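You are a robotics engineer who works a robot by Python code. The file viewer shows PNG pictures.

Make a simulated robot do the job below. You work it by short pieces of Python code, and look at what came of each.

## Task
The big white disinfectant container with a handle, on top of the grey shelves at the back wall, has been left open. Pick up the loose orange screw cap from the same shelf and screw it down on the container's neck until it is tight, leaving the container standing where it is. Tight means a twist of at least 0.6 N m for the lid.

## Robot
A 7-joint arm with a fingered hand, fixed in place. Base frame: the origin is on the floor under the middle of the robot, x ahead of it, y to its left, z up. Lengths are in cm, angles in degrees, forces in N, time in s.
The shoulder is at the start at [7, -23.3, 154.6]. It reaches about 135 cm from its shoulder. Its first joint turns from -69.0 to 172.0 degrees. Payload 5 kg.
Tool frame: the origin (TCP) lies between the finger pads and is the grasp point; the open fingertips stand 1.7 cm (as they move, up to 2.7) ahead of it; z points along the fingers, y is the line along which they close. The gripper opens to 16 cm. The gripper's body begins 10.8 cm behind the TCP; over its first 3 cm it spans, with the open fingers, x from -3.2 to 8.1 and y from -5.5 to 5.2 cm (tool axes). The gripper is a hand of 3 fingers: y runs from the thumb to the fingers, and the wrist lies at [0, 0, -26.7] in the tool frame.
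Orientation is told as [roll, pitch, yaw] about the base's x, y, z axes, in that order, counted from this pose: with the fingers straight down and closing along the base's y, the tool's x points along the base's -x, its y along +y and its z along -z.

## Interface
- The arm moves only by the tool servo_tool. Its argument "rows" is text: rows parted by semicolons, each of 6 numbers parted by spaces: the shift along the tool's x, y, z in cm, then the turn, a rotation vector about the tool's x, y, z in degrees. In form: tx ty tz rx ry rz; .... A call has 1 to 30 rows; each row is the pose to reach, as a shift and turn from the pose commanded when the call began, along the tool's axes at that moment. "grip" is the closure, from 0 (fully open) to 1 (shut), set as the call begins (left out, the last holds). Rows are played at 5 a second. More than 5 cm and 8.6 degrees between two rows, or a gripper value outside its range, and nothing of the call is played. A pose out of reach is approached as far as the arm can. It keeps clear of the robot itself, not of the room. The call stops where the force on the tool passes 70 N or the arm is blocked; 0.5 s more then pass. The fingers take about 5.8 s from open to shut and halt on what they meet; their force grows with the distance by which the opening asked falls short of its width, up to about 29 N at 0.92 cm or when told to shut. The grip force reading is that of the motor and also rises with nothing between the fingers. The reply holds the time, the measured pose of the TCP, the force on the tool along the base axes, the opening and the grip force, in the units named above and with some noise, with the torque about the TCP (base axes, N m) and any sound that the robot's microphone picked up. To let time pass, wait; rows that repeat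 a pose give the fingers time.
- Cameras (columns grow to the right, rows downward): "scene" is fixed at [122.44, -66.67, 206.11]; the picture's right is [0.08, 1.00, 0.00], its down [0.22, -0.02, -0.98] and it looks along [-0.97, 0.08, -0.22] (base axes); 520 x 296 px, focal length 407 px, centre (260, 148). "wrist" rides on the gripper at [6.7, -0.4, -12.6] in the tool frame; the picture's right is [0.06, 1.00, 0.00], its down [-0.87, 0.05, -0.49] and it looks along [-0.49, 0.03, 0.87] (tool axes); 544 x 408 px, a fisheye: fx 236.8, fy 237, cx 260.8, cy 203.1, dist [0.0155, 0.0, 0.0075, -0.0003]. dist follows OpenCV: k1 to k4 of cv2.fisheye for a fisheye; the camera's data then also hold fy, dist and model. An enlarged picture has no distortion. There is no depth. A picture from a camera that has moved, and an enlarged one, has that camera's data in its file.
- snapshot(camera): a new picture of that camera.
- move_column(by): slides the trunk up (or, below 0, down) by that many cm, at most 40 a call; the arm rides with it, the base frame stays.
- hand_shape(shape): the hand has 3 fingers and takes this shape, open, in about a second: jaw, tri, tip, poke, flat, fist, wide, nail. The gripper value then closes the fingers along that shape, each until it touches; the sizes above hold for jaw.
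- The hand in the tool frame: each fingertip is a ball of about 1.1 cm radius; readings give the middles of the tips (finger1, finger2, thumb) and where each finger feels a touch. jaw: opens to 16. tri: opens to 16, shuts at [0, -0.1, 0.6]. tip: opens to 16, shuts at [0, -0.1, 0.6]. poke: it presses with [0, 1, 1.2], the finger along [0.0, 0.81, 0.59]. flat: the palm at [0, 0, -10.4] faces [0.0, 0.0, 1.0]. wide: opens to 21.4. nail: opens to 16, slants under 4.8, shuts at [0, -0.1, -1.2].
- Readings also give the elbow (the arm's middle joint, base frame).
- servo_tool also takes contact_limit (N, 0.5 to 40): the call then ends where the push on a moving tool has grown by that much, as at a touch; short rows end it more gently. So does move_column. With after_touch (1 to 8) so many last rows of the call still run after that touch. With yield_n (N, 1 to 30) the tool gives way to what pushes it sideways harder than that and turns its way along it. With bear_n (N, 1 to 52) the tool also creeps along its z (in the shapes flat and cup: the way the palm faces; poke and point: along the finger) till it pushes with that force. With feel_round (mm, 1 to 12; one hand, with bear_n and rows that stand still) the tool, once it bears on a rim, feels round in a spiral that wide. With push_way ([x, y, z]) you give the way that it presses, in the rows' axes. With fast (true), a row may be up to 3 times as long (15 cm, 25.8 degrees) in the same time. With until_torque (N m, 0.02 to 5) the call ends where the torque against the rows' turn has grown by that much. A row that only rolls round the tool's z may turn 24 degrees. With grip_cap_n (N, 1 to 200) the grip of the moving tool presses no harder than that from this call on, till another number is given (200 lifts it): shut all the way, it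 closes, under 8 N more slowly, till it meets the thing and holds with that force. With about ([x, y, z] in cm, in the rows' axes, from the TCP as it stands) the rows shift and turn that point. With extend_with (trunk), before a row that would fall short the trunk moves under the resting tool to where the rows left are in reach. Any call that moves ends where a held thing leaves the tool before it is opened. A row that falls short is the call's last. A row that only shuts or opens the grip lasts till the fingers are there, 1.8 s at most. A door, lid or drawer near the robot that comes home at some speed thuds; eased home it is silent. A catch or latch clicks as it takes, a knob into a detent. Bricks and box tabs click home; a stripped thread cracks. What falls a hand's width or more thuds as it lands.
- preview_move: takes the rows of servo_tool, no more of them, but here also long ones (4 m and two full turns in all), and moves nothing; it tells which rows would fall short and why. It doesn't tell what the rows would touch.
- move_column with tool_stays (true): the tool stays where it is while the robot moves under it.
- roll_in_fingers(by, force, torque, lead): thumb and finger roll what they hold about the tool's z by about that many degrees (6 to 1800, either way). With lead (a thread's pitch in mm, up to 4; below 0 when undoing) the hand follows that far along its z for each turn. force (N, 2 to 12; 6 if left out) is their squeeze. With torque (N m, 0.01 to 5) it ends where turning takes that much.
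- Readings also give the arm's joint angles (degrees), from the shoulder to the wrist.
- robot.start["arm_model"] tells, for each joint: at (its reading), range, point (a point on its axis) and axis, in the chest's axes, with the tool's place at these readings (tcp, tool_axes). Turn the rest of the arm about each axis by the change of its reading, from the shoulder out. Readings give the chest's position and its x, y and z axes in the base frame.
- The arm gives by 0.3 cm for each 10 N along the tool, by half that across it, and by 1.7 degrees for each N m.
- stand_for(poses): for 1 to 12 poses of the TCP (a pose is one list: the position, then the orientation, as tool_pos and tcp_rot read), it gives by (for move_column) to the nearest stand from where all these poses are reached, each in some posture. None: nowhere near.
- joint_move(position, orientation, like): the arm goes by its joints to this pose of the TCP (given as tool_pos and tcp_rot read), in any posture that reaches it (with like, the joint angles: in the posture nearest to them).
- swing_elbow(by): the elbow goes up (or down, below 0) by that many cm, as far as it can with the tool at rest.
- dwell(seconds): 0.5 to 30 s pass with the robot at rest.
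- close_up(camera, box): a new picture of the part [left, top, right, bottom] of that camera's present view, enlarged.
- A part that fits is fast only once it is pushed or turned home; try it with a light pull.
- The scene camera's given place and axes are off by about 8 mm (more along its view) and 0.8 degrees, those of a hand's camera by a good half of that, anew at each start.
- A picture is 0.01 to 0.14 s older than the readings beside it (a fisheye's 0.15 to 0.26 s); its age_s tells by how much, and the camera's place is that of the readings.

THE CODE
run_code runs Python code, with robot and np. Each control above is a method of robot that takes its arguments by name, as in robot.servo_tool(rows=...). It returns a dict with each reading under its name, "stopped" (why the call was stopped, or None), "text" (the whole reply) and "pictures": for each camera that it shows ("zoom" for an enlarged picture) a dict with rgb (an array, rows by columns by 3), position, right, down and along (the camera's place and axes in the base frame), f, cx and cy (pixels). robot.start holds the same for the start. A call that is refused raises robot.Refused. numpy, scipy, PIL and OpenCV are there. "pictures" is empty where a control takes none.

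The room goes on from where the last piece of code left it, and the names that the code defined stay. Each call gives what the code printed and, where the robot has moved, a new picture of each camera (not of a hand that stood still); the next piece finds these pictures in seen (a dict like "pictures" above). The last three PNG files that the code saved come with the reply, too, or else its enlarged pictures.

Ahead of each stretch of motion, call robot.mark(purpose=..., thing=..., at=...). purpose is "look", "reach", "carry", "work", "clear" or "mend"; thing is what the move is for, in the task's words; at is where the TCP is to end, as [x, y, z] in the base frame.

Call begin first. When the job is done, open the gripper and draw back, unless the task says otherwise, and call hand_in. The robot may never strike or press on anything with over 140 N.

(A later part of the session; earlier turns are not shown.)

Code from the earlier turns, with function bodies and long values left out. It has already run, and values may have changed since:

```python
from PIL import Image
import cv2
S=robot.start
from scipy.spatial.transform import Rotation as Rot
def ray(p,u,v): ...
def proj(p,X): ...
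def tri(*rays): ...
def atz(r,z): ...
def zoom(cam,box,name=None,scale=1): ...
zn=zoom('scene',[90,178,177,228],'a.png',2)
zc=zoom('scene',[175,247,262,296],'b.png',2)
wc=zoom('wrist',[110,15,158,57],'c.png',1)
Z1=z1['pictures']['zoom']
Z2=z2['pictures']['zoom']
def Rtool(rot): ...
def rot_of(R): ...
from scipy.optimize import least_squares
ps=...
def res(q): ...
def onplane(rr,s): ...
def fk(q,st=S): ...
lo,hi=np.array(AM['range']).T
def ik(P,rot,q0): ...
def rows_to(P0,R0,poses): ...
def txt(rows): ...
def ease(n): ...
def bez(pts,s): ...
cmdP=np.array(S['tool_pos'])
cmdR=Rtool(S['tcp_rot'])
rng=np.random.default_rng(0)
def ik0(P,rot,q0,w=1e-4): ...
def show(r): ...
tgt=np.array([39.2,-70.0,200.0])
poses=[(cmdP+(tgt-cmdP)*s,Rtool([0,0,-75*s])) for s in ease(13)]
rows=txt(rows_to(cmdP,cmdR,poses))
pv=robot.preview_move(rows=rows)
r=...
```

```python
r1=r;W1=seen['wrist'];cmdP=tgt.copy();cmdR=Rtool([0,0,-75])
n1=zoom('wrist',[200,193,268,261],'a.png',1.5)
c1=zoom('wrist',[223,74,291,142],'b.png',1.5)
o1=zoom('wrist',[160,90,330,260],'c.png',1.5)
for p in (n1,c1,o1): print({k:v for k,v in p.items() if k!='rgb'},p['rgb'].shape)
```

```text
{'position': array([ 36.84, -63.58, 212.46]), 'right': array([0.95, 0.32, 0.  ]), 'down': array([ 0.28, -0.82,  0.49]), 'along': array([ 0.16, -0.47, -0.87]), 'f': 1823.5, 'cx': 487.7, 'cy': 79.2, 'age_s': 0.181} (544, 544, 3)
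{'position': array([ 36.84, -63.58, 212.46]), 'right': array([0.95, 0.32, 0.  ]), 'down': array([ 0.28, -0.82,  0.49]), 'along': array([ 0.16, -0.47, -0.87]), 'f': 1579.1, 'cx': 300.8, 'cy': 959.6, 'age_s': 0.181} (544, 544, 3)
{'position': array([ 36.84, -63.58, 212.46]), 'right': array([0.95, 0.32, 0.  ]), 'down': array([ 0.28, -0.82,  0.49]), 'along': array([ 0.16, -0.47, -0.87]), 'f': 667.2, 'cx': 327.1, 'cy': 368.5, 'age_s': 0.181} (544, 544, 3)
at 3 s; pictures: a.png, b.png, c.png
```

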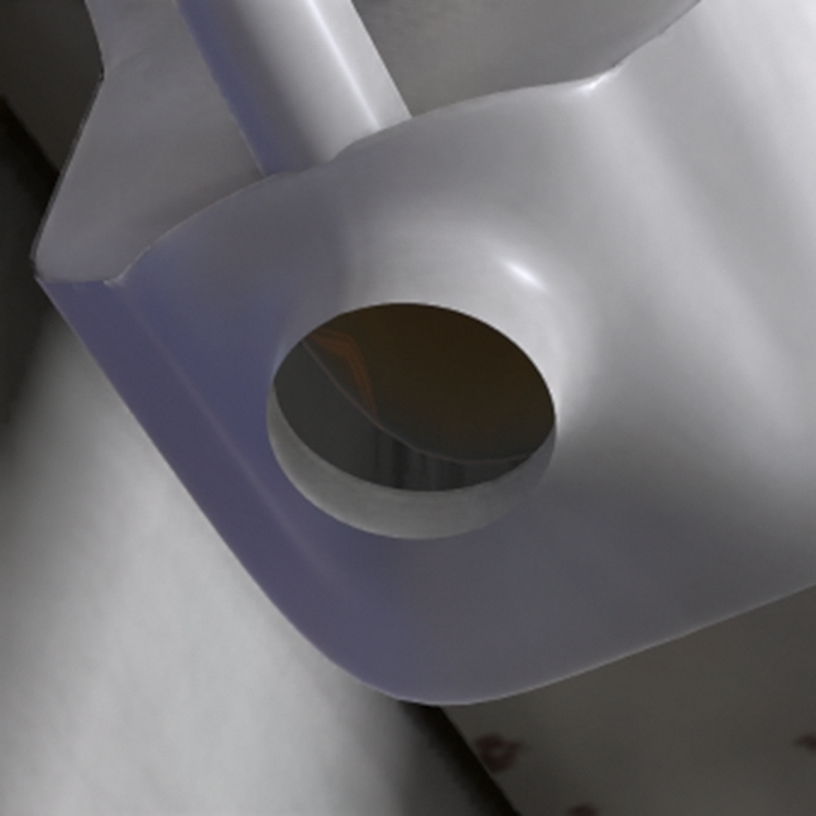

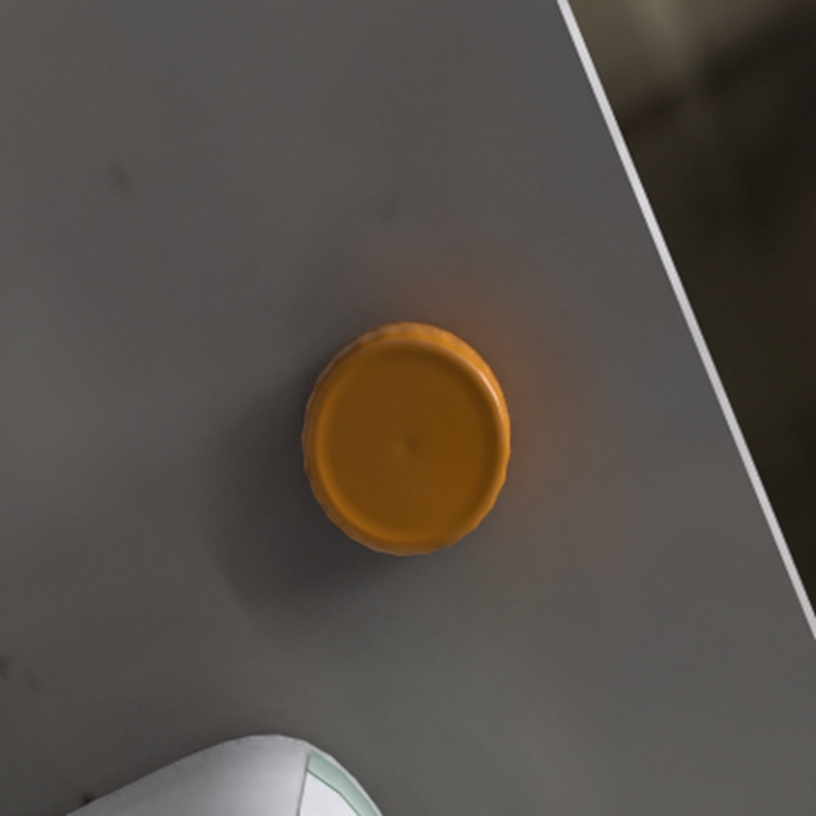

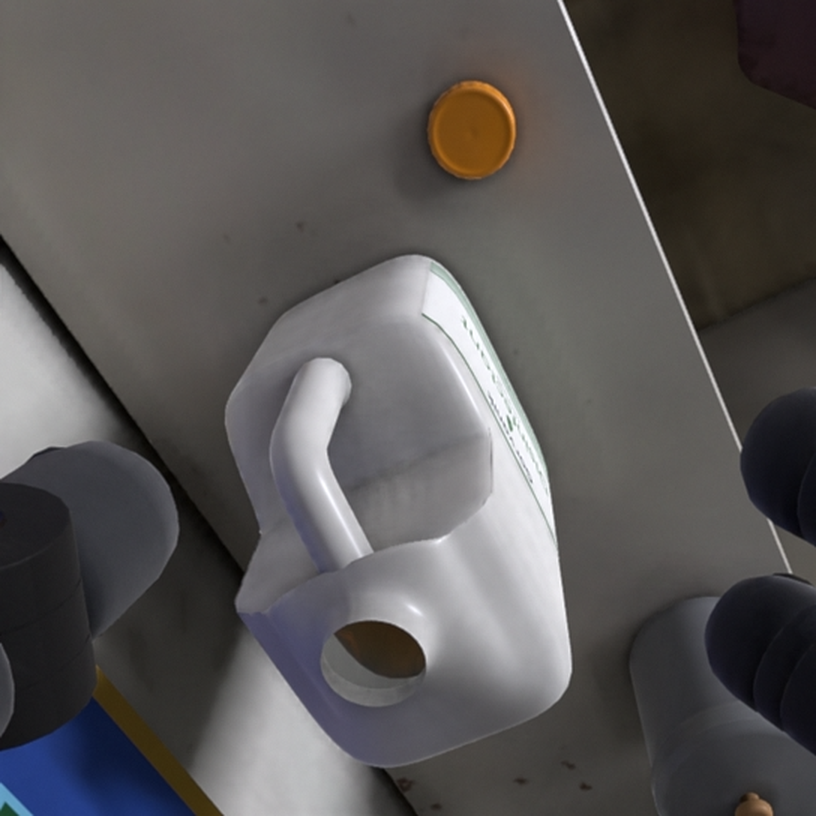

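```python
print('cap',tri(ray(zc,483/2,560/2),ray(wc,283,294),ray(c1,407/1.5,447/1.5)))
print('cap s+w1',tri(ray(zc,483/2,560/2),ray(c1,407/1.5,447/1.5)))
print('cap w0+w1',tri(ray(wc,283,294),ray(c1,407/1.5,447/1.5)))
pn1=np.array([(267,415),(275,372),(310,333),(360,308),(410,302),(470,314),(520,347),(548,388),(556,430),(540,481),(490,523),(420,539),(350,526),(295,487)])/1.5
def fitrim(obs,x0=[41,-88,180,2.2]):
    def res(q):
        c=q[:3];out=[]
        for p,P in obs:
            th=np.linspace(0,2*np.pi,1441)
            C=proj(p,c+q[3]*np.c_[np.cos(th),np.sin(th),0*th]);cc=C.mean(0)
            for uv in P:
                d=np.linalg.norm(C-uv,axis=1);i=d.argmin()
                t=C[(i+1)%1440]-C[(i-1)%1440];n=np.array([t[1],-t[0]]);n/=np.linalg.norm(n)
                out.append(n@(uv-C[i])/p['f']*np.dot(c-p['position'],p['along']))
        return out
    r=least_squares(res,x0);return r.x,np.round(r.fun,2)
print(fitrim([(zn,ps),(n1,pn1)]))
for z in (153,154):
    print(z,np.linalg.norm(atz(ray(c1,303/1.5,440/1.5),z)-atz(ray(c1,511/1.5,440/1.5),z)))
for uv,z in [((415,254),152),((420,318),166),((226,410),168),((320,358),169),((285,430),176)]: print(uv,atz(ray(o1,uv[0]/1.5,uv[1]/1.5),z))
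zf=zoom('scene',[130,0,310,105])
im=cv2.resize(zf['rgb'],None,fx=2,fy=2,interpolation=cv2.INTER_CUBIC)
im=(255*(im/255)**0.6).astype(np.uint8)
R=Rtool(r['tcp_rot'])
for t in r['fingertips']:
    X=np.array(r['tool_pos'])+R@t
    uv=proj(zf,X)*2; rr=1.1*zf['f']/np.dot(X-zf['position'],zf['along'])*2
    cv2.circle(im,tuple(int(round(a)) for a in uv),int(rr),(255,0,0),1)
Image.fromarray(im).save('a.png')
```

```text
cap (array([ 38.55, -70.73, 153.6 ]), [0.55, 0.75, 0.42])
cap s+w1 (array([ 38.21, -70.45, 153.01]), [0.14, 0.14])
cap w0+w1 (array([ 38.57, -70.6 , 154.86]), [0.47, 0.47])
(array([ 40.09, -88.25, 178.52,   2.2 ]), array([ 0.22,  0.21,  0.12,  0.08,  0.04, -0.05, -0.26, -0.19, -0.1 , -0.05, -0.02,  0.06, -0.02,  0.  ,  0.08,  0.09,  0.1 ,  0.09,  0.09,  0.07,
        0.03, -0.03, -0.07, -0.1 , -0.12, -0.1 ]))
153 4.842884619407452
154 4.761436845788087
(415, 254) [ 37.08 -78.11 152.  ]
(420, 318) [ 38.09 -77.51 166.  ]
(226, 410) [ 30.61 -84.05 168.  ]
(320, 358) [ 34.27 -79.79 169.  ]
(285, 430) [ 34.08 -80.46 176.  ]
at 3 s; pictures: a.png
```

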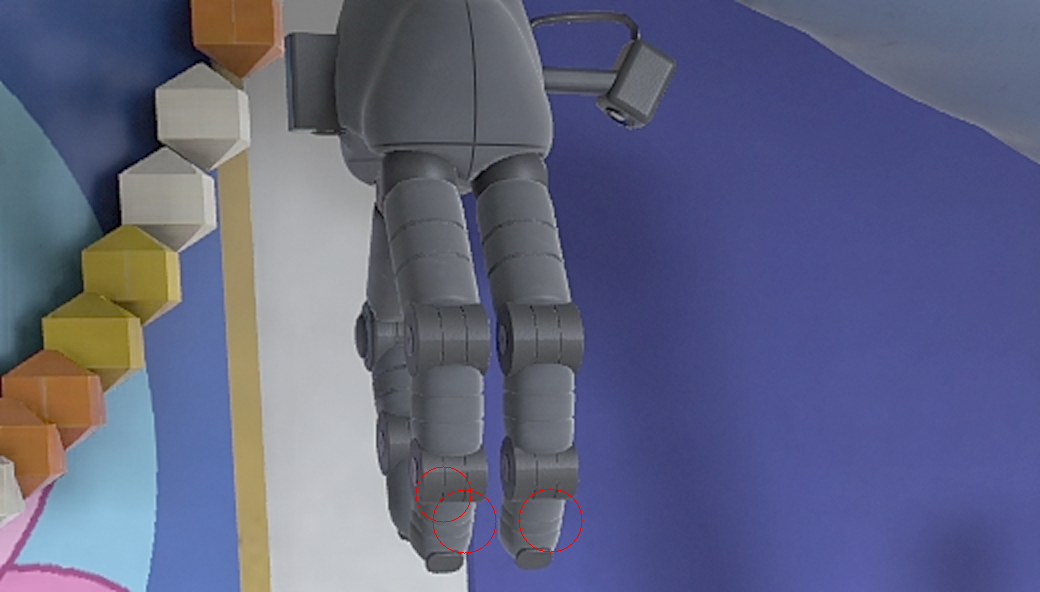

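```python
zf1=zoom('scene',[170,65,257,114]); 
robot.mark(purpose='reach',thing='orange screw cap',at=[39.1,-69.9,167])
r=robot.move_column(by=-33);show(r);r2=r
c2=zoom('wrist',[200,80,310,190],'a.png',1.5)
h2=zoom('scene',[90,60,330,296])
im=cv2.resize(h2['rgb'],None,fx=2,fy=2,interpolation=cv2.INTER_CUBIC);Image.fromarray((255*(im/255)**0.6).astype(np.uint8)).save('b.png')
```

```text
clock: 7.7
tool_pos: [39.04, -69.97, 167.04]
tcp_rot: [0.1, 0.1, -74.9]
contact_force: [0.2, 0.1, 0.5]
wrist_torque: [-0.02, 0.0, -0.01]
gripper_width: 7.88
gripper_force: 0.1
shape: jaw
fingertips: [[1.47, 5.04, 0.69], [-1.49, 5.0, 0.63], [0.0, -5.24, 0.5]]
joint angles: [161.4, -1.4, 106.4, 68.4, -48.3, 115.0, 46.8]
elbow: [25.82, -25.76, 174.57]
trunk travel left (down, up): [-60.6, 33.4]
chest position: [0.36, -0.45, 121.54]
chest axes: [[1.0, 0.0, -0.0024], [0.0, 1.0, 0.0039], [0.0024, -0.0039, 1.0]]
at 8 s; pictures: scene, wrist, a.png, b.png
```

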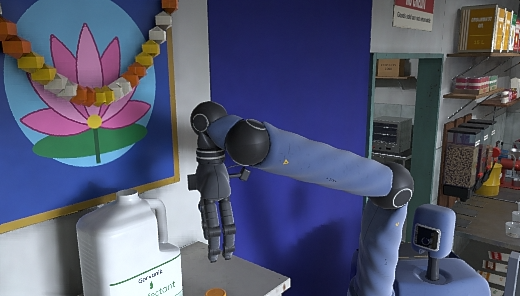

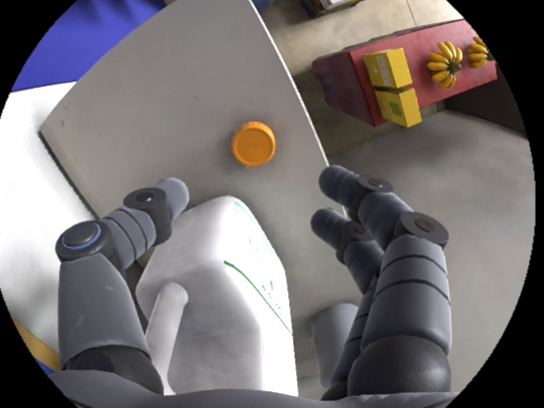

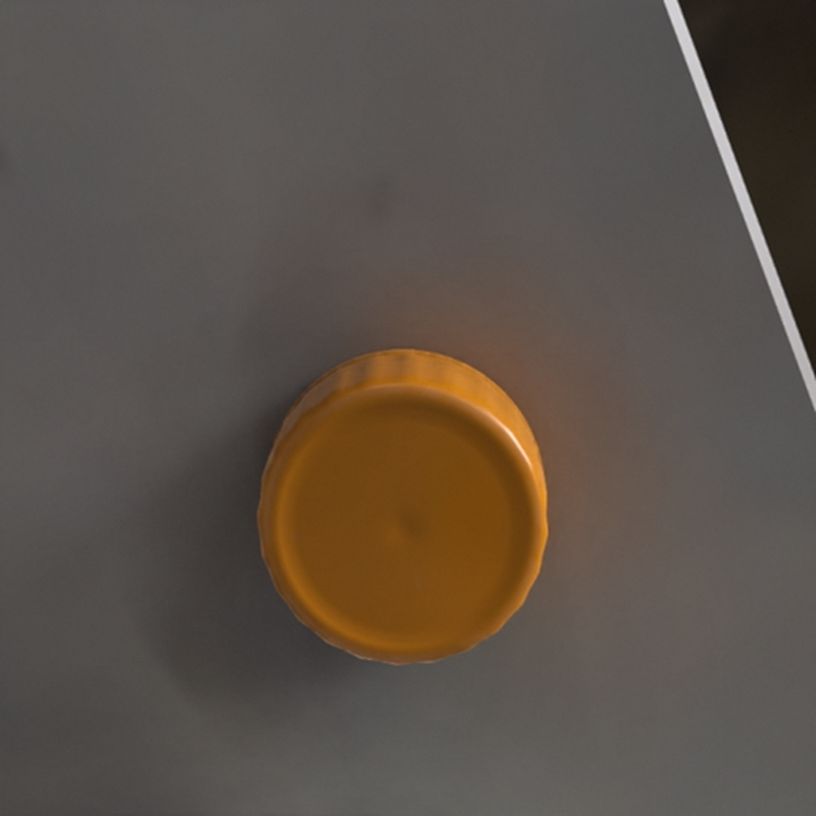

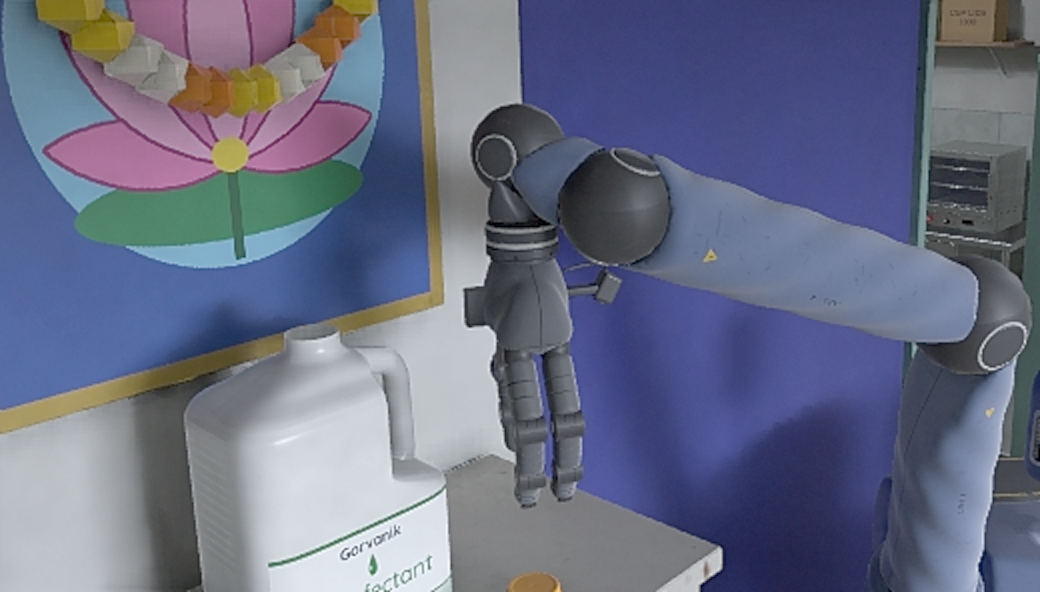

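```python
def overlay(p,r,name,sc=2,g=0.6):
    im=cv2.resize(p['rgb'],None,fx=sc,fy=sc,interpolation=cv2.INTER_CUBIC)
    im=(255*(im/255)**g).astype(np.uint8);R=Rtool(r['tcp_rot'])
    for t in r['fingertips']:
        X=np.array(r['tool_pos'])+R@t
        d=X-p['position'];D=np.linalg.norm(d);d/=D;a=np.cross(d,[0.1,0.2,1]);a/=np.linalg.norm(a);b=np.cross(d,a)
        th=np.linspace(0,2*np.pi,60)[:,None]
        C=proj(p,X+1.1*(a*np.cos(th)+b*np.sin(th)))*sc
        cv2.polylines(im,[np.round(C).astype(np.int32)],True,(255,0,0),1);print(name,proj(p,X)*sc)
    Image.fromarray(im).save(name)
zf2=zoom('scene',[180,225,267,274]);overlay(zf2,r2,'a.png');overlay(zf1,r1,'b.png')
wf2=zoom('wrist',[130,80,380,300]);overlay(wf2,r2,'c.png')
print('cap w1+w2',tri(ray(c2,404/1.5,525/1.5),ray(c1,407/1.5,447/1.5)))
print('cap s+w2',tri(ray(c2,404/1.5,525/1.5),ray(zc,483/2,560/2)))
print('cap w0+w2',tri(ray(c2,404/1.5,525/1.5),ray(wc,283,294)))
for z in (152.5,153,153.5,154,154.5):
    print(z,np.linalg.norm(atz(ray(c1,303/1.5,440/1.5),z)-atz(ray(c1,511/1.5,440/1.5),z)),np.linalg.norm(atz(ray(c2,258/1.5,520/1.5),z)-atz(ray(c2,548/1.5,520/1.5),z)))
```

```text
a.png [572.38 301.78]
a.png [406.93 324.44]
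a.png [359.81  73.58]
b.png [660.96 329.77]
b.png [479.44 331.2 ]
b.png [433.65 274.5 ]
c.png [884.48 511.97]
c.png [844.19 661.67]
c.png [272.52 560.1 ]
cap w1+w2 (array([ 38.2 , -70.24, 155.86]), [0.07, 0.07])
cap s+w2 (array([ 38.46, -70.61, 153.26]), [0.32, 0.32])
cap w0+w2 (array([ 38.61, -70.93, 154.21]), [0.34, 0.34])
152.5 4.8836085062171355 5.107528028175455
153 4.842884619407452 5.013014186055264
153.5 4.802160732597766 4.918500343935065
154 4.761436845788087 4.823986501814867
154.5 4.720712958978404 4.729472659694671
at 8 s; pictures: a.png, b.png, c.png
```

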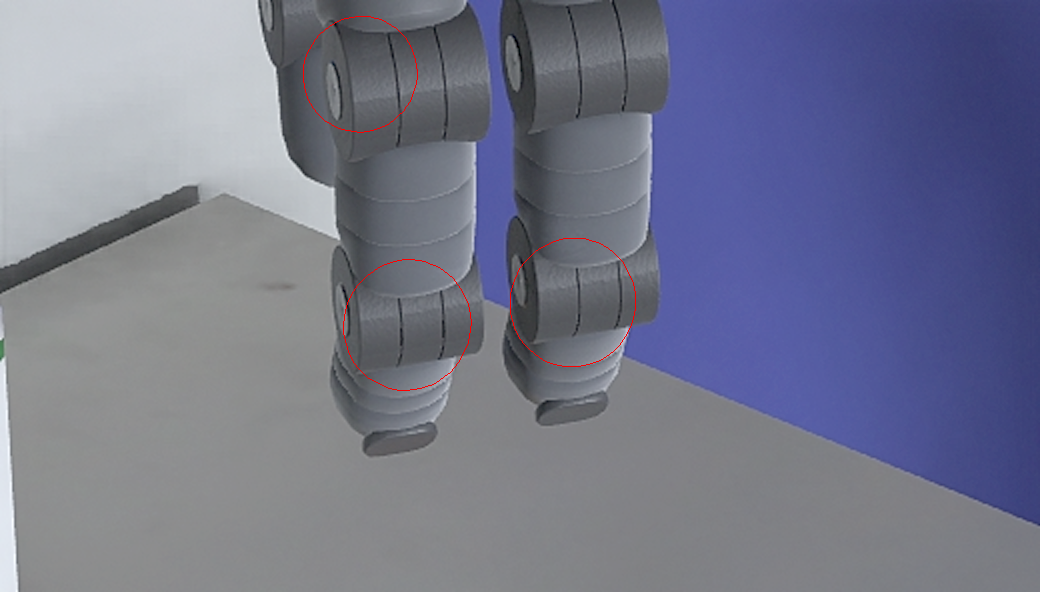

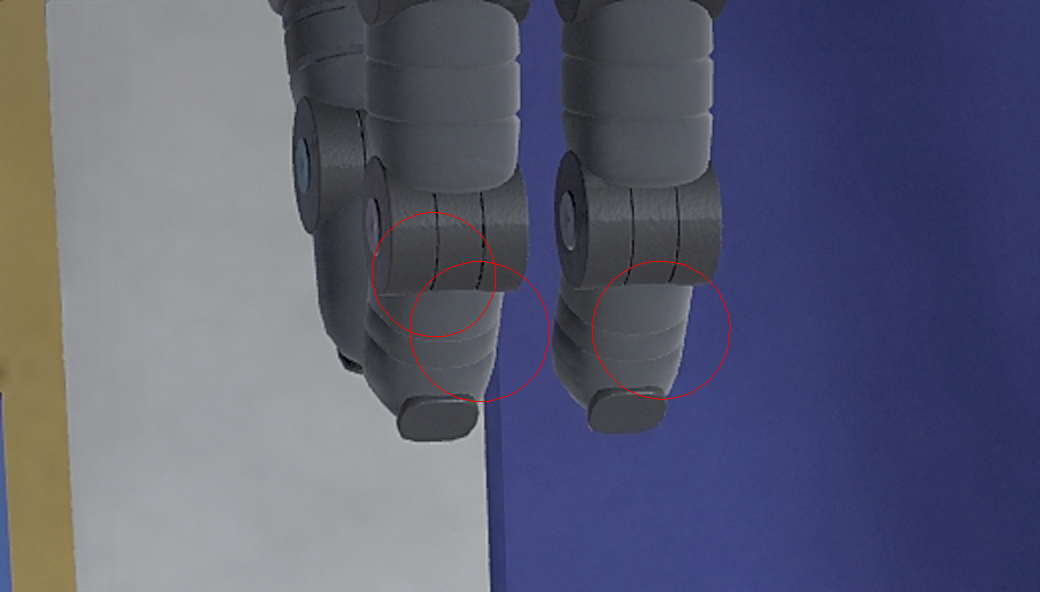

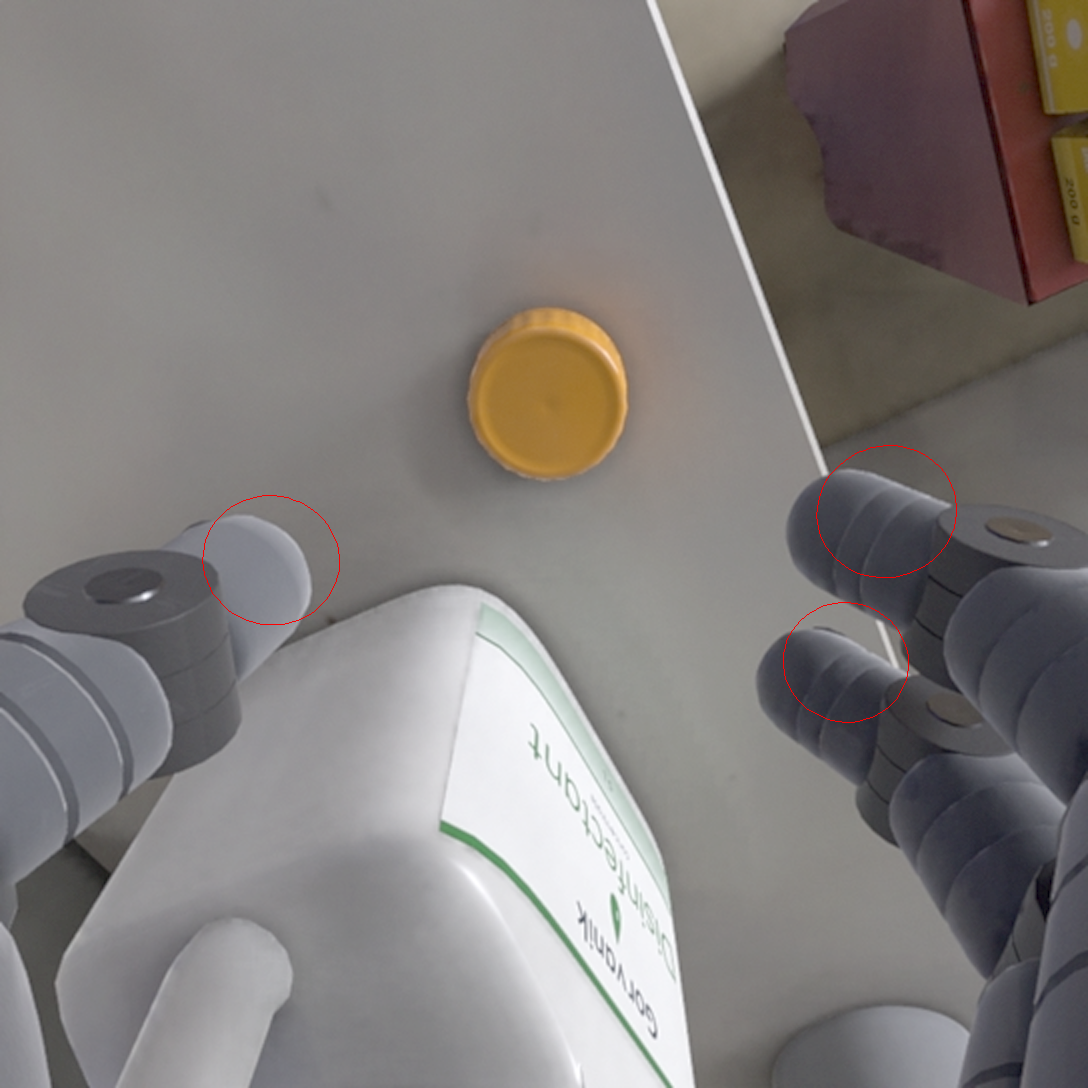

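```python
zf0=zoom('scene',[335,20,495,110])
def tips(r): return [np.array(r['tool_pos'])+Rtool(r['tcp_rot'])@t for t in r['fingertips']]
def isscene(p): return abs(p['position'][0]-122.44)<0.1
def corr(p,e):
    e=e[:6] if isscene(p) else e[6:12]
    M=np.c_[p['right'],p['down'],p['along']];M2=M@Rot.from_rotvec(np.radians(e[3:])).as_matrix()
    q=dict(p);q['position']=p['position']+M@e[:3];q['right'],q['down'],q['along']=M2.T;return q
known=[]
for p,rr,uvs,s in [(zf0,S,[(834,430),(904,441),(155,443)],0.12),(zf1,r1,[(620,352),(431,357),(378,298)],0.15),(zf2,r2,[(564,345),(393,374),(338,129)],0.15),(wf2,r2,[(854,536),(816,688),(243.5,580.5)],0.06)]:
    for X,uv in zip(tips(rr),uvs): known.append((p,X,np.array(uv)/2,s))
feat={'cap':[(zc,(483/2,560/2)),(wc,(283,294)),(c1,(407/1.5,447/1.5)),(c2,(404/1.5,525/1.5))],
 'spot':[(zc,(169,13)),(Z2,(329,27))],'spot2':[(zc,(217.5,17)),(Z2,(356,41))],
 'drop':[(Z1,(216.5,271)),(Z2,(320,404)),(o1,(513/1.5,423/1.5)),(wf2,(616/2,913/2))],
 'spot3':[(zc,(641/2,438/2)),(c1,(121/1.5,178/1.5)),(wf2,(323/2,199/2))],
 'label':[(Z2,(311,330)),(o1,(422/1.5,314/1.5)),(wf2,(441/2,826/2))],
 'neck':[(zn,(441/2,171.5/2)),(n1,(411.5/1.5,422/1.5))]}
def err(p,X,uv): return (proj(p,X)-uv)/p['f']*np.dot(X-p['position'],p['along'])
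def bundle():
    names=list(feat);x0=np.r_[np.zeros(12),np.concatenate([tri(*[ray(p,*uv) for p,uv in feat[n]])[0] for n in names])]
    def f(x):
        out=[x[:12]/np.array([.6,.6,1.2,.6,.6,.6,.35,.35,.6,.35,.35,.35])]
        for p,X,uv,s in known: out.append(err(corr(p,x),X,uv)/s)
        for i,n in enumerate(names):
            for p,uv in feat[n]: out.append(err(corr(p,x),x[12+3*i:15+3*i],np.array(uv))/0.12)
        return np.concatenate(out)
    s=least_squares(f,x0);sd=np.sqrt(np.diag(np.linalg.inv(s.jac.T@s.jac)))
    print(s.x[:12],'\n',np.round(s.fun,1))
    for i,n in enumerate(names): print(n,s.x[12+3*i:15+3*i],sd[12+3*i:15+3*i])
    return s.x[:12],{n:s.x[12+3*i:15+3*i] for i,n in enumerate(names)}
E,F=bundle()
print(fitrim([(corr(zn,E),ps),(corr(n1,E),pn1)]))
def drawc(p,circles,name,sc=1.5,g=1):
    im=cv2.resize(p['rgb'],None,fx=sc,fy=sc,interpolation=cv2.INTER_CUBIC);im=(255*(im/255)**g).astype(np.uint8);th=np.linspace(0,2*np.pi,90)
    for c,rad in circles:
        C=proj(corr(p,E),np.array(c)+rad*np.c_[np.cos(th),np.sin(th),0*th])*sc
        cv2.polylines(im,[np.round(C).astype(np.int32)],True,(0,255,255),1)
    Image.fromarray(im).save(name)
drawc(wc,[(F['cap'],2.2),(F['cap']-[0,0,2],2.4)],'a.png');drawc(c2,[(F['cap'],2.2),(F['cap']-[0,0,2],2.4)],'b.png')
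```

```text
[-0.19 -0.23  1.03  0.19  0.44  0.79  0.48 -0.49  0.04 -0.31  0.12  0.16] 
 [-0.3 -0.4  0.9  0.3  0.7  1.3  1.4 -1.4  0.1 -0.9  0.3  0.5  0.5 -0.3  0.4 -0.2 -1.4 -0.7  0.1  0.5  0.6  0.4  1.3  0.6 -0.7  0.9 -0.3  0.5  0.1
 -0.9  0.1 -0.   0.2 -1.4 -0.7  1.4 -0.1  0.2 -0.  -0.4  0.3  0.   0.2 -0.  -0.4 -0.4  0.4 -0.  -0.  -0.   0.  -0.   0.2 -0.3 -0.1  0.7 -0.8  0.2
  0.1 -0.3 -0.2 -0.1 -0.3  0.   0.4 -0.2  0.1 -0.7  0.6  0.6  0.3 -0.5  0.1  0.1 -0.   0.1]
cap [ 38.79 -70.06 154.54] [0.08 0.09 0.16]
spot [ 11.94 -74.14 152.43] [0.23 0.16 0.28]
spot2 [ 12.51 -71.75 152.32] [0.23 0.15 0.28]
drop [ 45.15 -82.59 161.24] [0.1  0.11 0.12]
spot3 [ 31.01 -67.08 152.28] [0.11 0.09 0.21]
label [ 38.78 -77.31 164.73] [0.09 0.19 0.24]
neck [ 40.42 -87.07 179.58] [0.14 0.12 0.14]
(array([ 40.43, -87.06, 179.61,   2.13]), array([ 0.01, -0.01, -0.03, -0.01,  0.  ,  0.04,  0.01, -0.02, -0.  ,  0.01,  0.  ,  0.01,  0.02, -0.01,  0.01, -0.01, -0.02, -0.02, -0.01,  0.01,
        0.01,  0.  ,  0.  , -0.  , -0.02, -0.01]))
at 8 s; pictures: a.png, b.png
```

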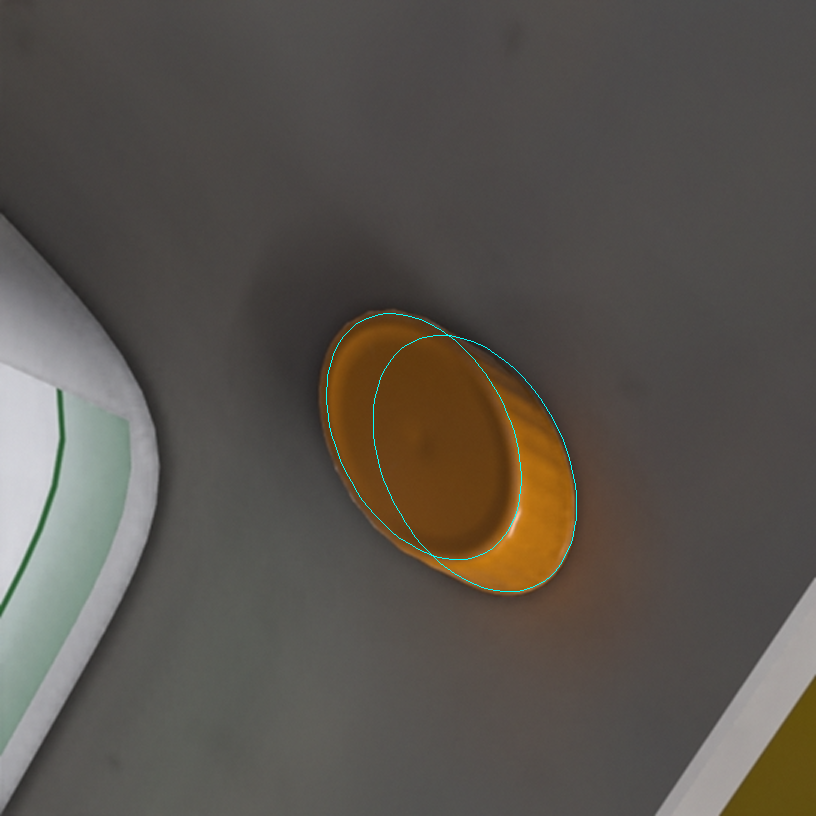

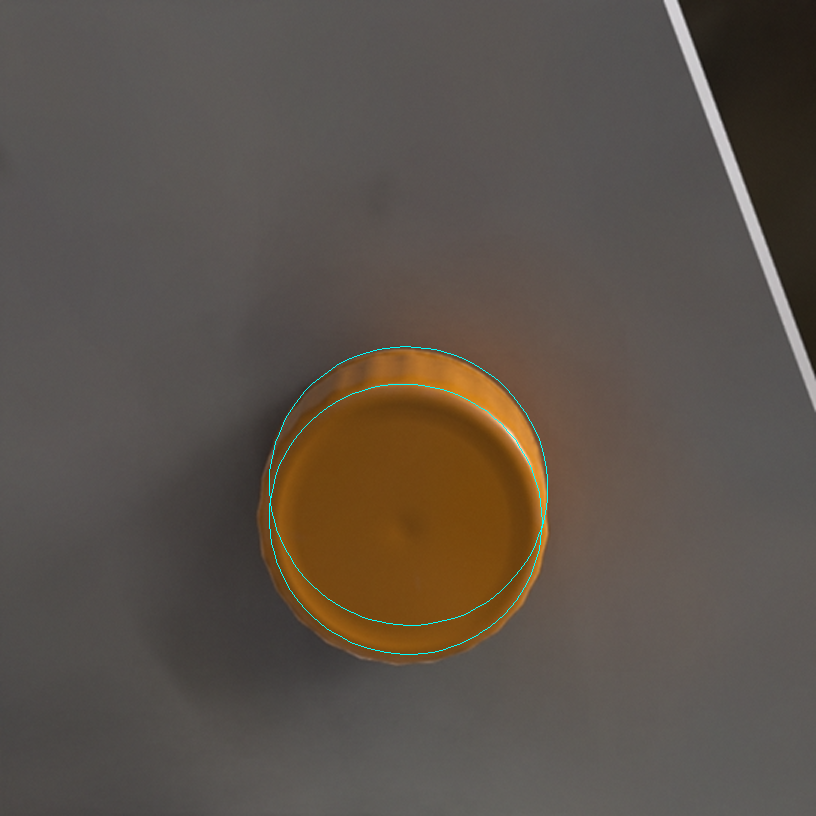

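```python
neck=np.array([40.43,-87.06,179.6])
g=np.array([38.72,-70.08,154.35])
robot.mark(purpose='reach',thing='orange screw cap',at=list(g))
r=robot.move_column(by=-10.3);print(r['tool_pos'],r['tcp_rot'],r['contact_force'],r['stopped'])
P=np.array(r['tool_pos']);R0=Rtool([0,0,-75])
poses=[(P+(g-P)*s,R0) for s in (0.25,0.5,0.7,0.87,1)]
r=robot.servo_tool(rows=txt(rows_to(P,R0,poses)),grip=0.6,contact_limit=4);show(r);r3=r
c3=zoom('wrist',[170,120,350,270],'a.png',1.5)
s3=zoom('scene',[150,210,300,296],'b.png',2)
```

```text
[39.02, -69.89, 156.66] [0.1, 0.1, -74.9] [-0.3, -1.4, -0.9] None
clock: 11.6
tool_pos: [38.59, -69.97, 154.53]
tcp_rot: [0.1, 0.1, -74.9]
contact_force: [-0.2, 0.1, 0.1]
wrist_torque: [0.0, -0.01, -0.01]
gripper_width: 6.32
gripper_force: 0.1
shape: jaw
fingertips: [[1.46, 4.2, 0.63], [-1.56, 4.22, 0.63], [0.03, -4.42, 0.55]]
joint angles: [162.5, -1.6, 108.7, 71.5, -52.1, 112.1, 44.7]
elbow: [24.96, -25.26, 164.87]
joints allow a turn about the tool's z of: [130.0, -240.0]
trunk travel left (down, up): [-50.3, 43.7]
chest position: [0.22, -0.39, 111.28]
chest axes: [[1.0, 0.0, -0.0024], [0.0, 1.0, 0.0038], [0.0024, -0.0038, 1.0]]
at 12 s; pictures: scene, wrist, a.png, b.png
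```

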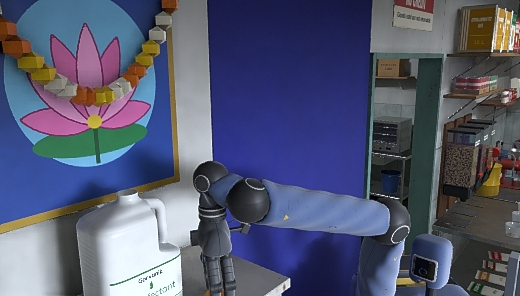

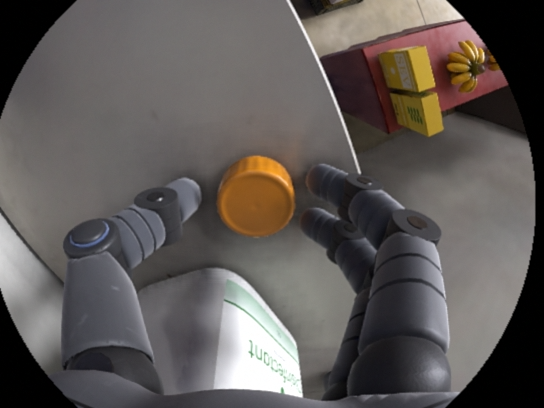

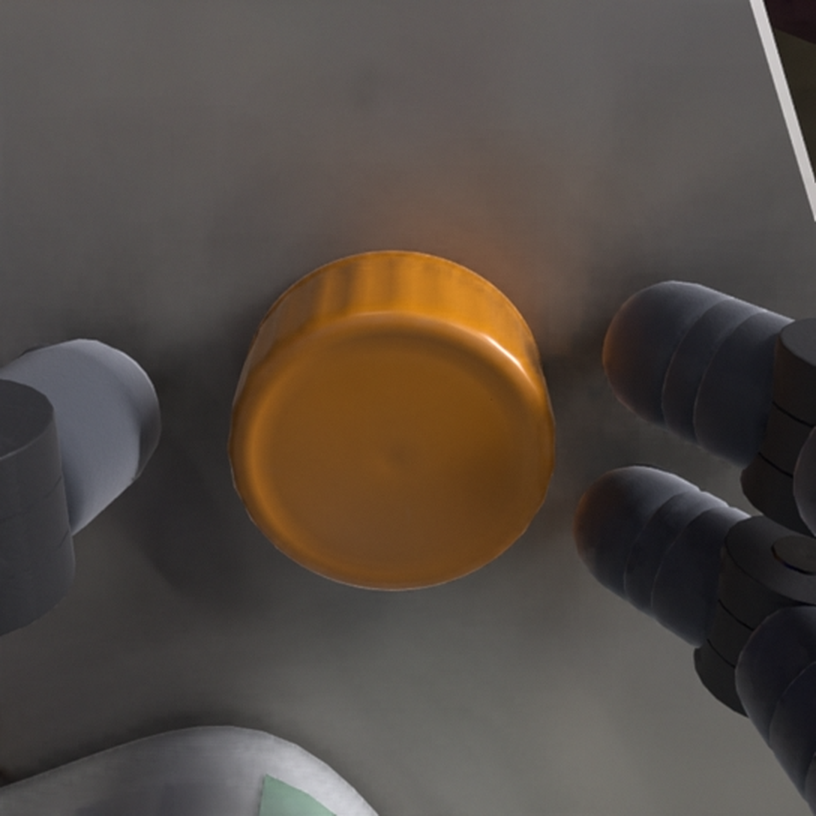

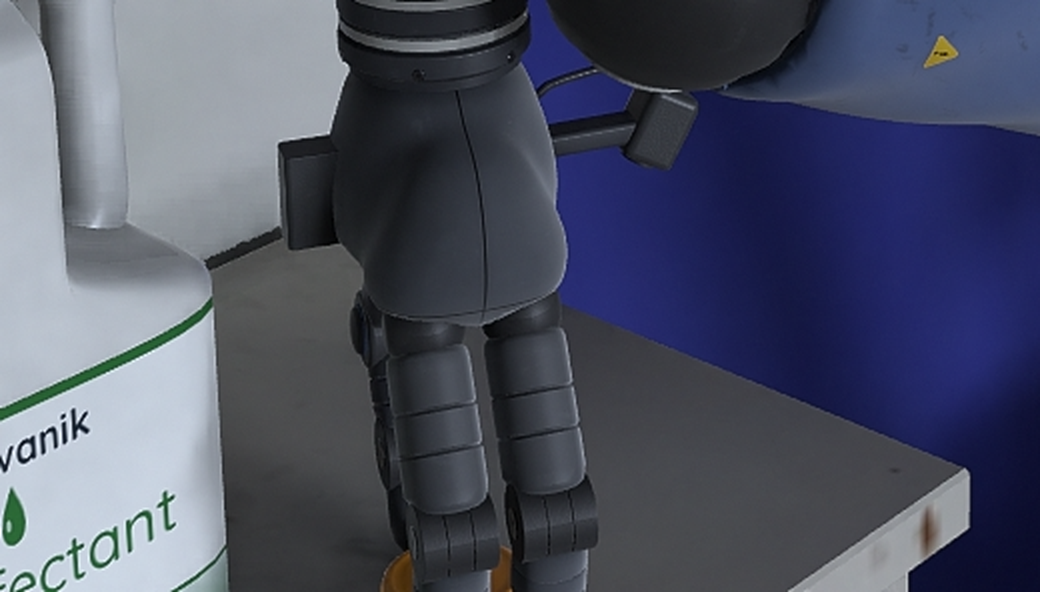

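```python
feat['cap'].append((c3,(393/1.5,457/1.5)))
E,F=bundle()
R=Rtool(r3['tcp_rot']);print('cap top in tool',R.T@(F['cap']-r3['tool_pos']))
for z in (154,154.3,154.6):
    print(z,np.linalg.norm(atz(ray(corr(c1,E),303/1.5,440/1.5),z)-atz(ray(corr(c1,E),511/1.5,440/1.5),z)),np.linalg.norm(atz(ray(corr(c3,E),229/1.5,450/1.5),z)-atz(ray(corr(c3,E),555/1.5,450/1.5),z)))
drawc(c3,[(F['cap']-[0,0,.2],2.38),(F['cap']-[0,0,2.05],2.38)],'b.png')
```

```text
[-0.18 -0.23  1.03  0.18  0.44  0.78  0.48 -0.49  0.04 -0.31  0.13  0.16] 
 [-0.3 -0.4  0.9  0.3  0.7  1.3  1.4 -1.4  0.1 -0.9  0.4  0.5  0.5 -0.3  0.4 -0.1 -1.4 -0.7  0.1  0.5  0.6  0.4  1.3  0.6 -0.7  0.9 -0.3  0.5  0.1
 -0.9  0.1 -0.1  0.3 -1.4 -0.7  1.4 -0.   0.2  0.  -0.4  0.2 -0.   0.2 -0.1 -0.   0.2 -0.4 -0.4  0.4 -0.  -0.  -0.   0.  -0.   0.2 -0.3 -0.1  0.7
 -0.8  0.2  0.1 -0.3 -0.2 -0.1 -0.3  0.   0.4 -0.2  0.1 -0.7  0.6  0.6  0.3 -0.5  0.1  0.1 -0.   0.1]
cap [ 38.78 -70.06 154.54] [0.07 0.09 0.15]
spot [ 11.94 -74.14 152.42] [0.23 0.16 0.27]
spot2 [ 12.51 -71.75 152.32] [0.22 0.15 0.27]
drop [ 45.15 -82.59 161.24] [0.1  0.11 0.12]
spot3 [ 31.01 -67.07 152.28] [0.11 0.09 0.21]
label [ 38.78 -77.31 164.73] [0.09 0.19 0.24]
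neck [ 40.42 -87.07 179.58] [0.13 0.12 0.14]
cap top in tool [-0.14  0.16 -0.01]
154 4.741325097100862 4.929091145133668
154.3 4.716877521054324 4.814032222600193
154.6 4.6924299450077855 4.698973300066731
at 12 s; pictures: b.png
```

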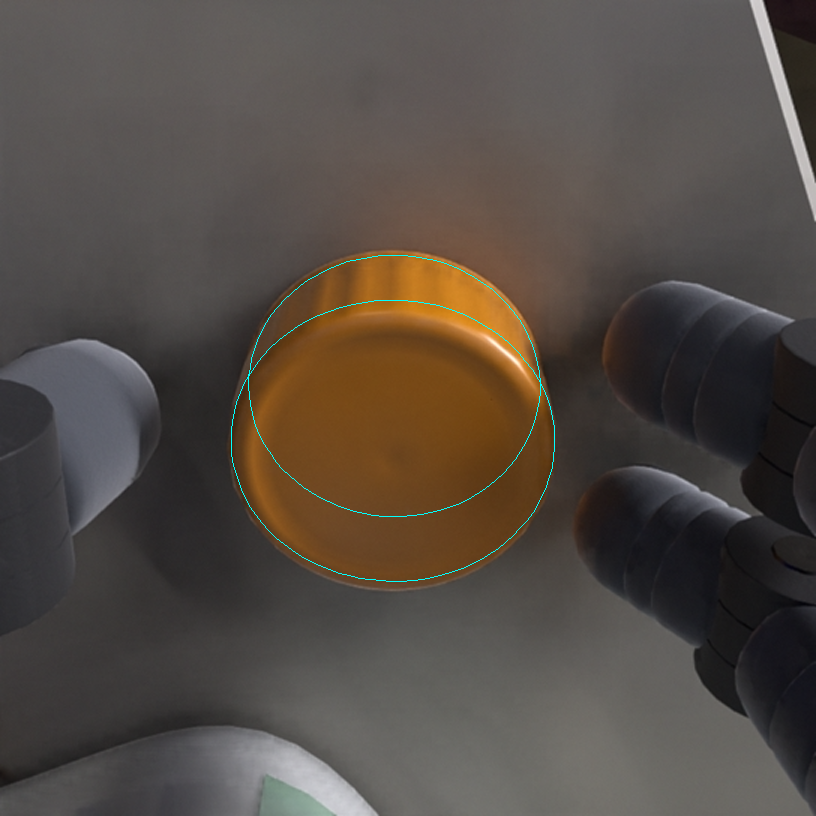

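```python
for uv in [(585,230),(625,243),(700,239),(760,237),(570,160),(575,205)]:
    X=onplane(ray(corr(zn,E),uv[0]/2,uv[1]/2),neck[0]+neck[1]);print(uv,X-neck,np.linalg.norm((X-neck)[:2]))
drawc(zn,[(neck,2.13),(neck-[0,0,1.0],2.13),(neck-[0,0,1.8],2.4),(neck-[0,0,2.0],3.5)],'b.png',sc=2)
```

```text
(585, 230) [-1.9   1.9  -1.82] 2.686439551928148
(625, 243) [-2.45  2.45 -2.28] 3.4712753825760054
(700, 239) [-3.55  3.55 -2.64] 5.021993994662792
(760, 237) [-4.45  4.45 -2.96] 6.2932624320755455
(570, 160) [-1.77  1.77 -0.47] 2.500125511588643
(575, 205) [-1.79  1.79 -1.31] 2.5271958908295633
at 12 s; pictures: b.png
```

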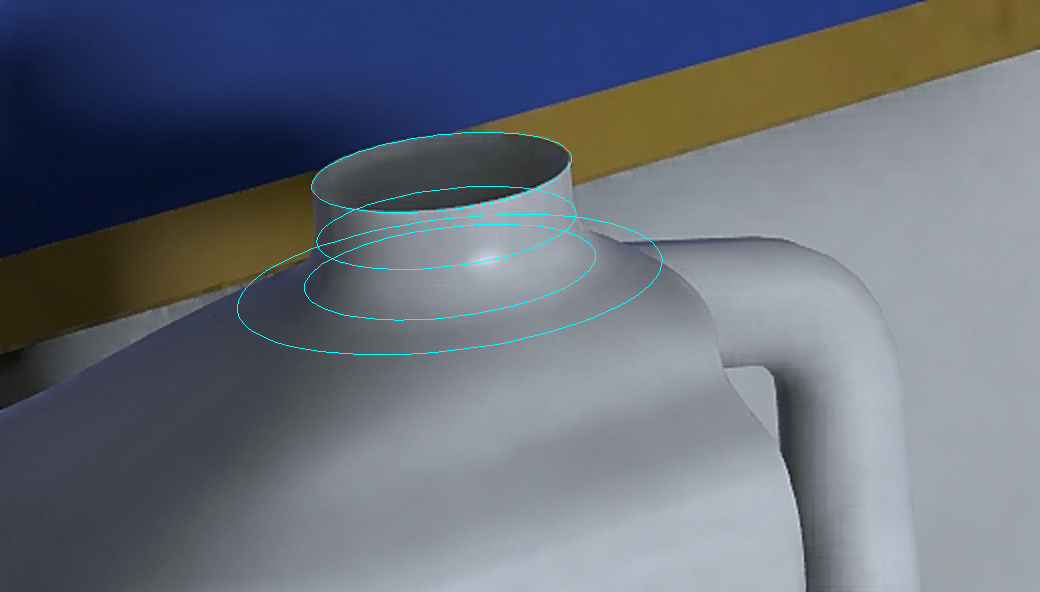

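```python
robot.mark(purpose='reach',thing='orange screw cap',at=[38.7,-70.06,154.4])
r=robot.servo_tool(rows='-0.1 0.1 0.15 0 0 0; -0.1 0.1 0.15 0 0 0; -0.1 0.1 0.15 0 0 0; -0.1 0.1 0.15 0 0 0',grip=1);show(r);r4=r
c4=zoom('wrist',[170,120,350,270],'a.png',1.5)
```

```text
clock: 12.8
tool_pos: [38.72, -69.97, 154.39]
tcp_rot: [0.0, 0.1, -74.9]
contact_force: [-0.2, -0.1, 2.1]
mean force: [-0.28, -0.29, 1.03]
wrist_torque: [-0.01, 0.05, -0.01]
gripper_width: 3.87
gripper_force: 19.9
shape: jaw
fingertips: [[1.54, 2.94, 0.68], [-1.48, 3.14, 0.6], [0.08, -3.2, 0.53]]
touch: [[1.16, 2.19, 0.63], [-1.24, 2.28, 0.55], [0.07, -2.79, 1.05]]
joint angles: [162.4, -1.6, 108.8, 71.5, -52.1, 112.0, 44.6]
elbow: [25.39, -25.19, 164.45]
joints allow a turn about the tool's z of: [130.0, -240.0]
trunk travel left (down, up): [-50.3, 43.7]
chest position: [0.21, -0.39, 111.28]
chest axes: [[1.0, 0.0, -0.0023], [0.0, 1.0, 0.0039], [0.0023, -0.0039, 1.0]]
at 13 s; pictures: scene, wrist, a.png
```

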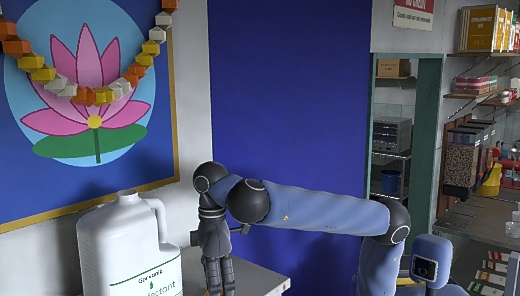

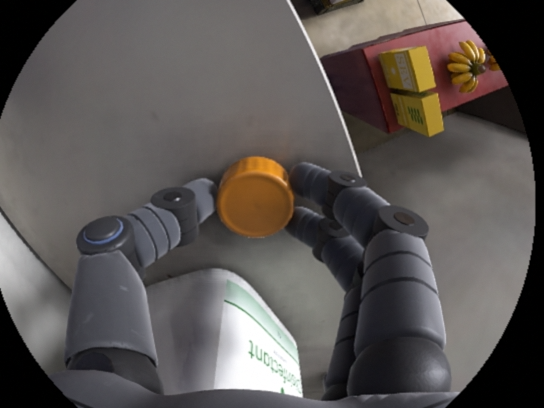

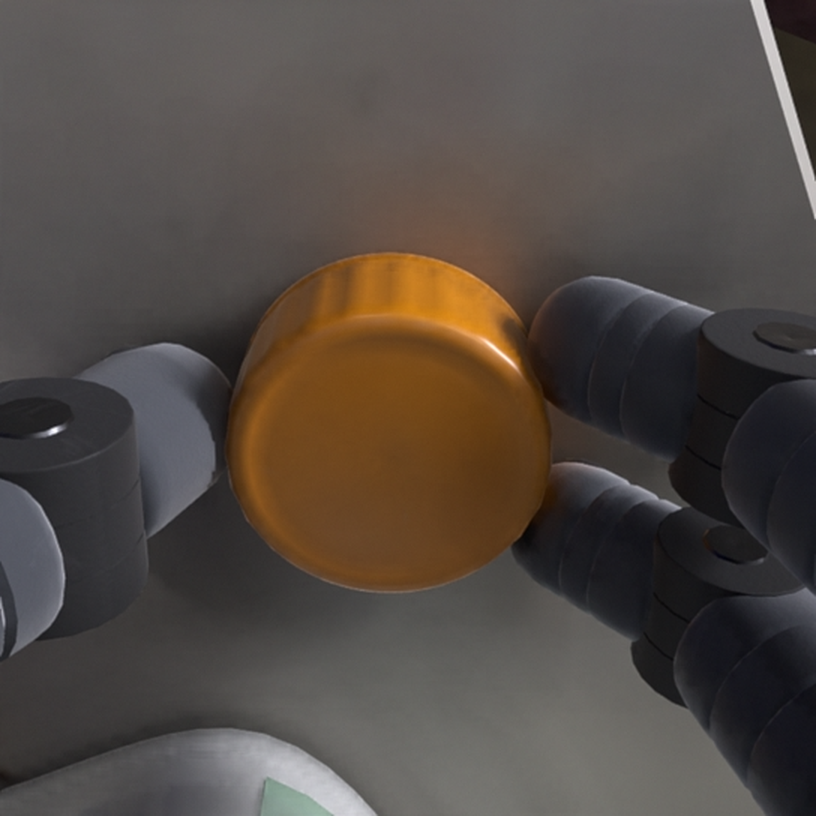

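```python
robot.mark(purpose='carry',thing='orange screw cap',at=[38.7,-70,184])
r=robot.move_column(by=29.5);show(r);r5=r
c5=zoom('wrist',[170,120,350,270],'a.png',1.5)
s5=zoom('scene',[170,148,257,197],'b.png',2)
```

```text
clock: 16.9
tool_pos: [38.68, -70.04, 183.89]
tcp_rot: [0.1, 0.1, -74.9]
contact_force: [0.6, 0.0, 0.1]
wrist_torque: [0.03, -0.03, 0.01]
gripper_width: 3.85
gripper_force: 29.5
shape: jaw
fingertips: [[1.46, 3.0, 0.63], [-1.45, 3.02, 0.63], [-0.04, -2.9, 0.34]]
touch: [[1.09, 2.32, 0.56], [-1.23, 2.26, 0.6], [-0.03, -2.01, 0.33]]
joint angles: [162.6, -1.7, 109.1, 71.7, -52.1, 111.8, 44.9]
elbow: [24.96, -25.38, 193.79]
trunk travel left (down, up): [-79.8, 14.2]
chest position: [0.32, -0.46, 140.67]
chest axes: [[1.0, 0.0, -0.0026], [0.0, 1.0, 0.0041], [0.0026, -0.0041, 1.0]]
at 17 s; pictures: scene, wrist, a.png, b.png
```

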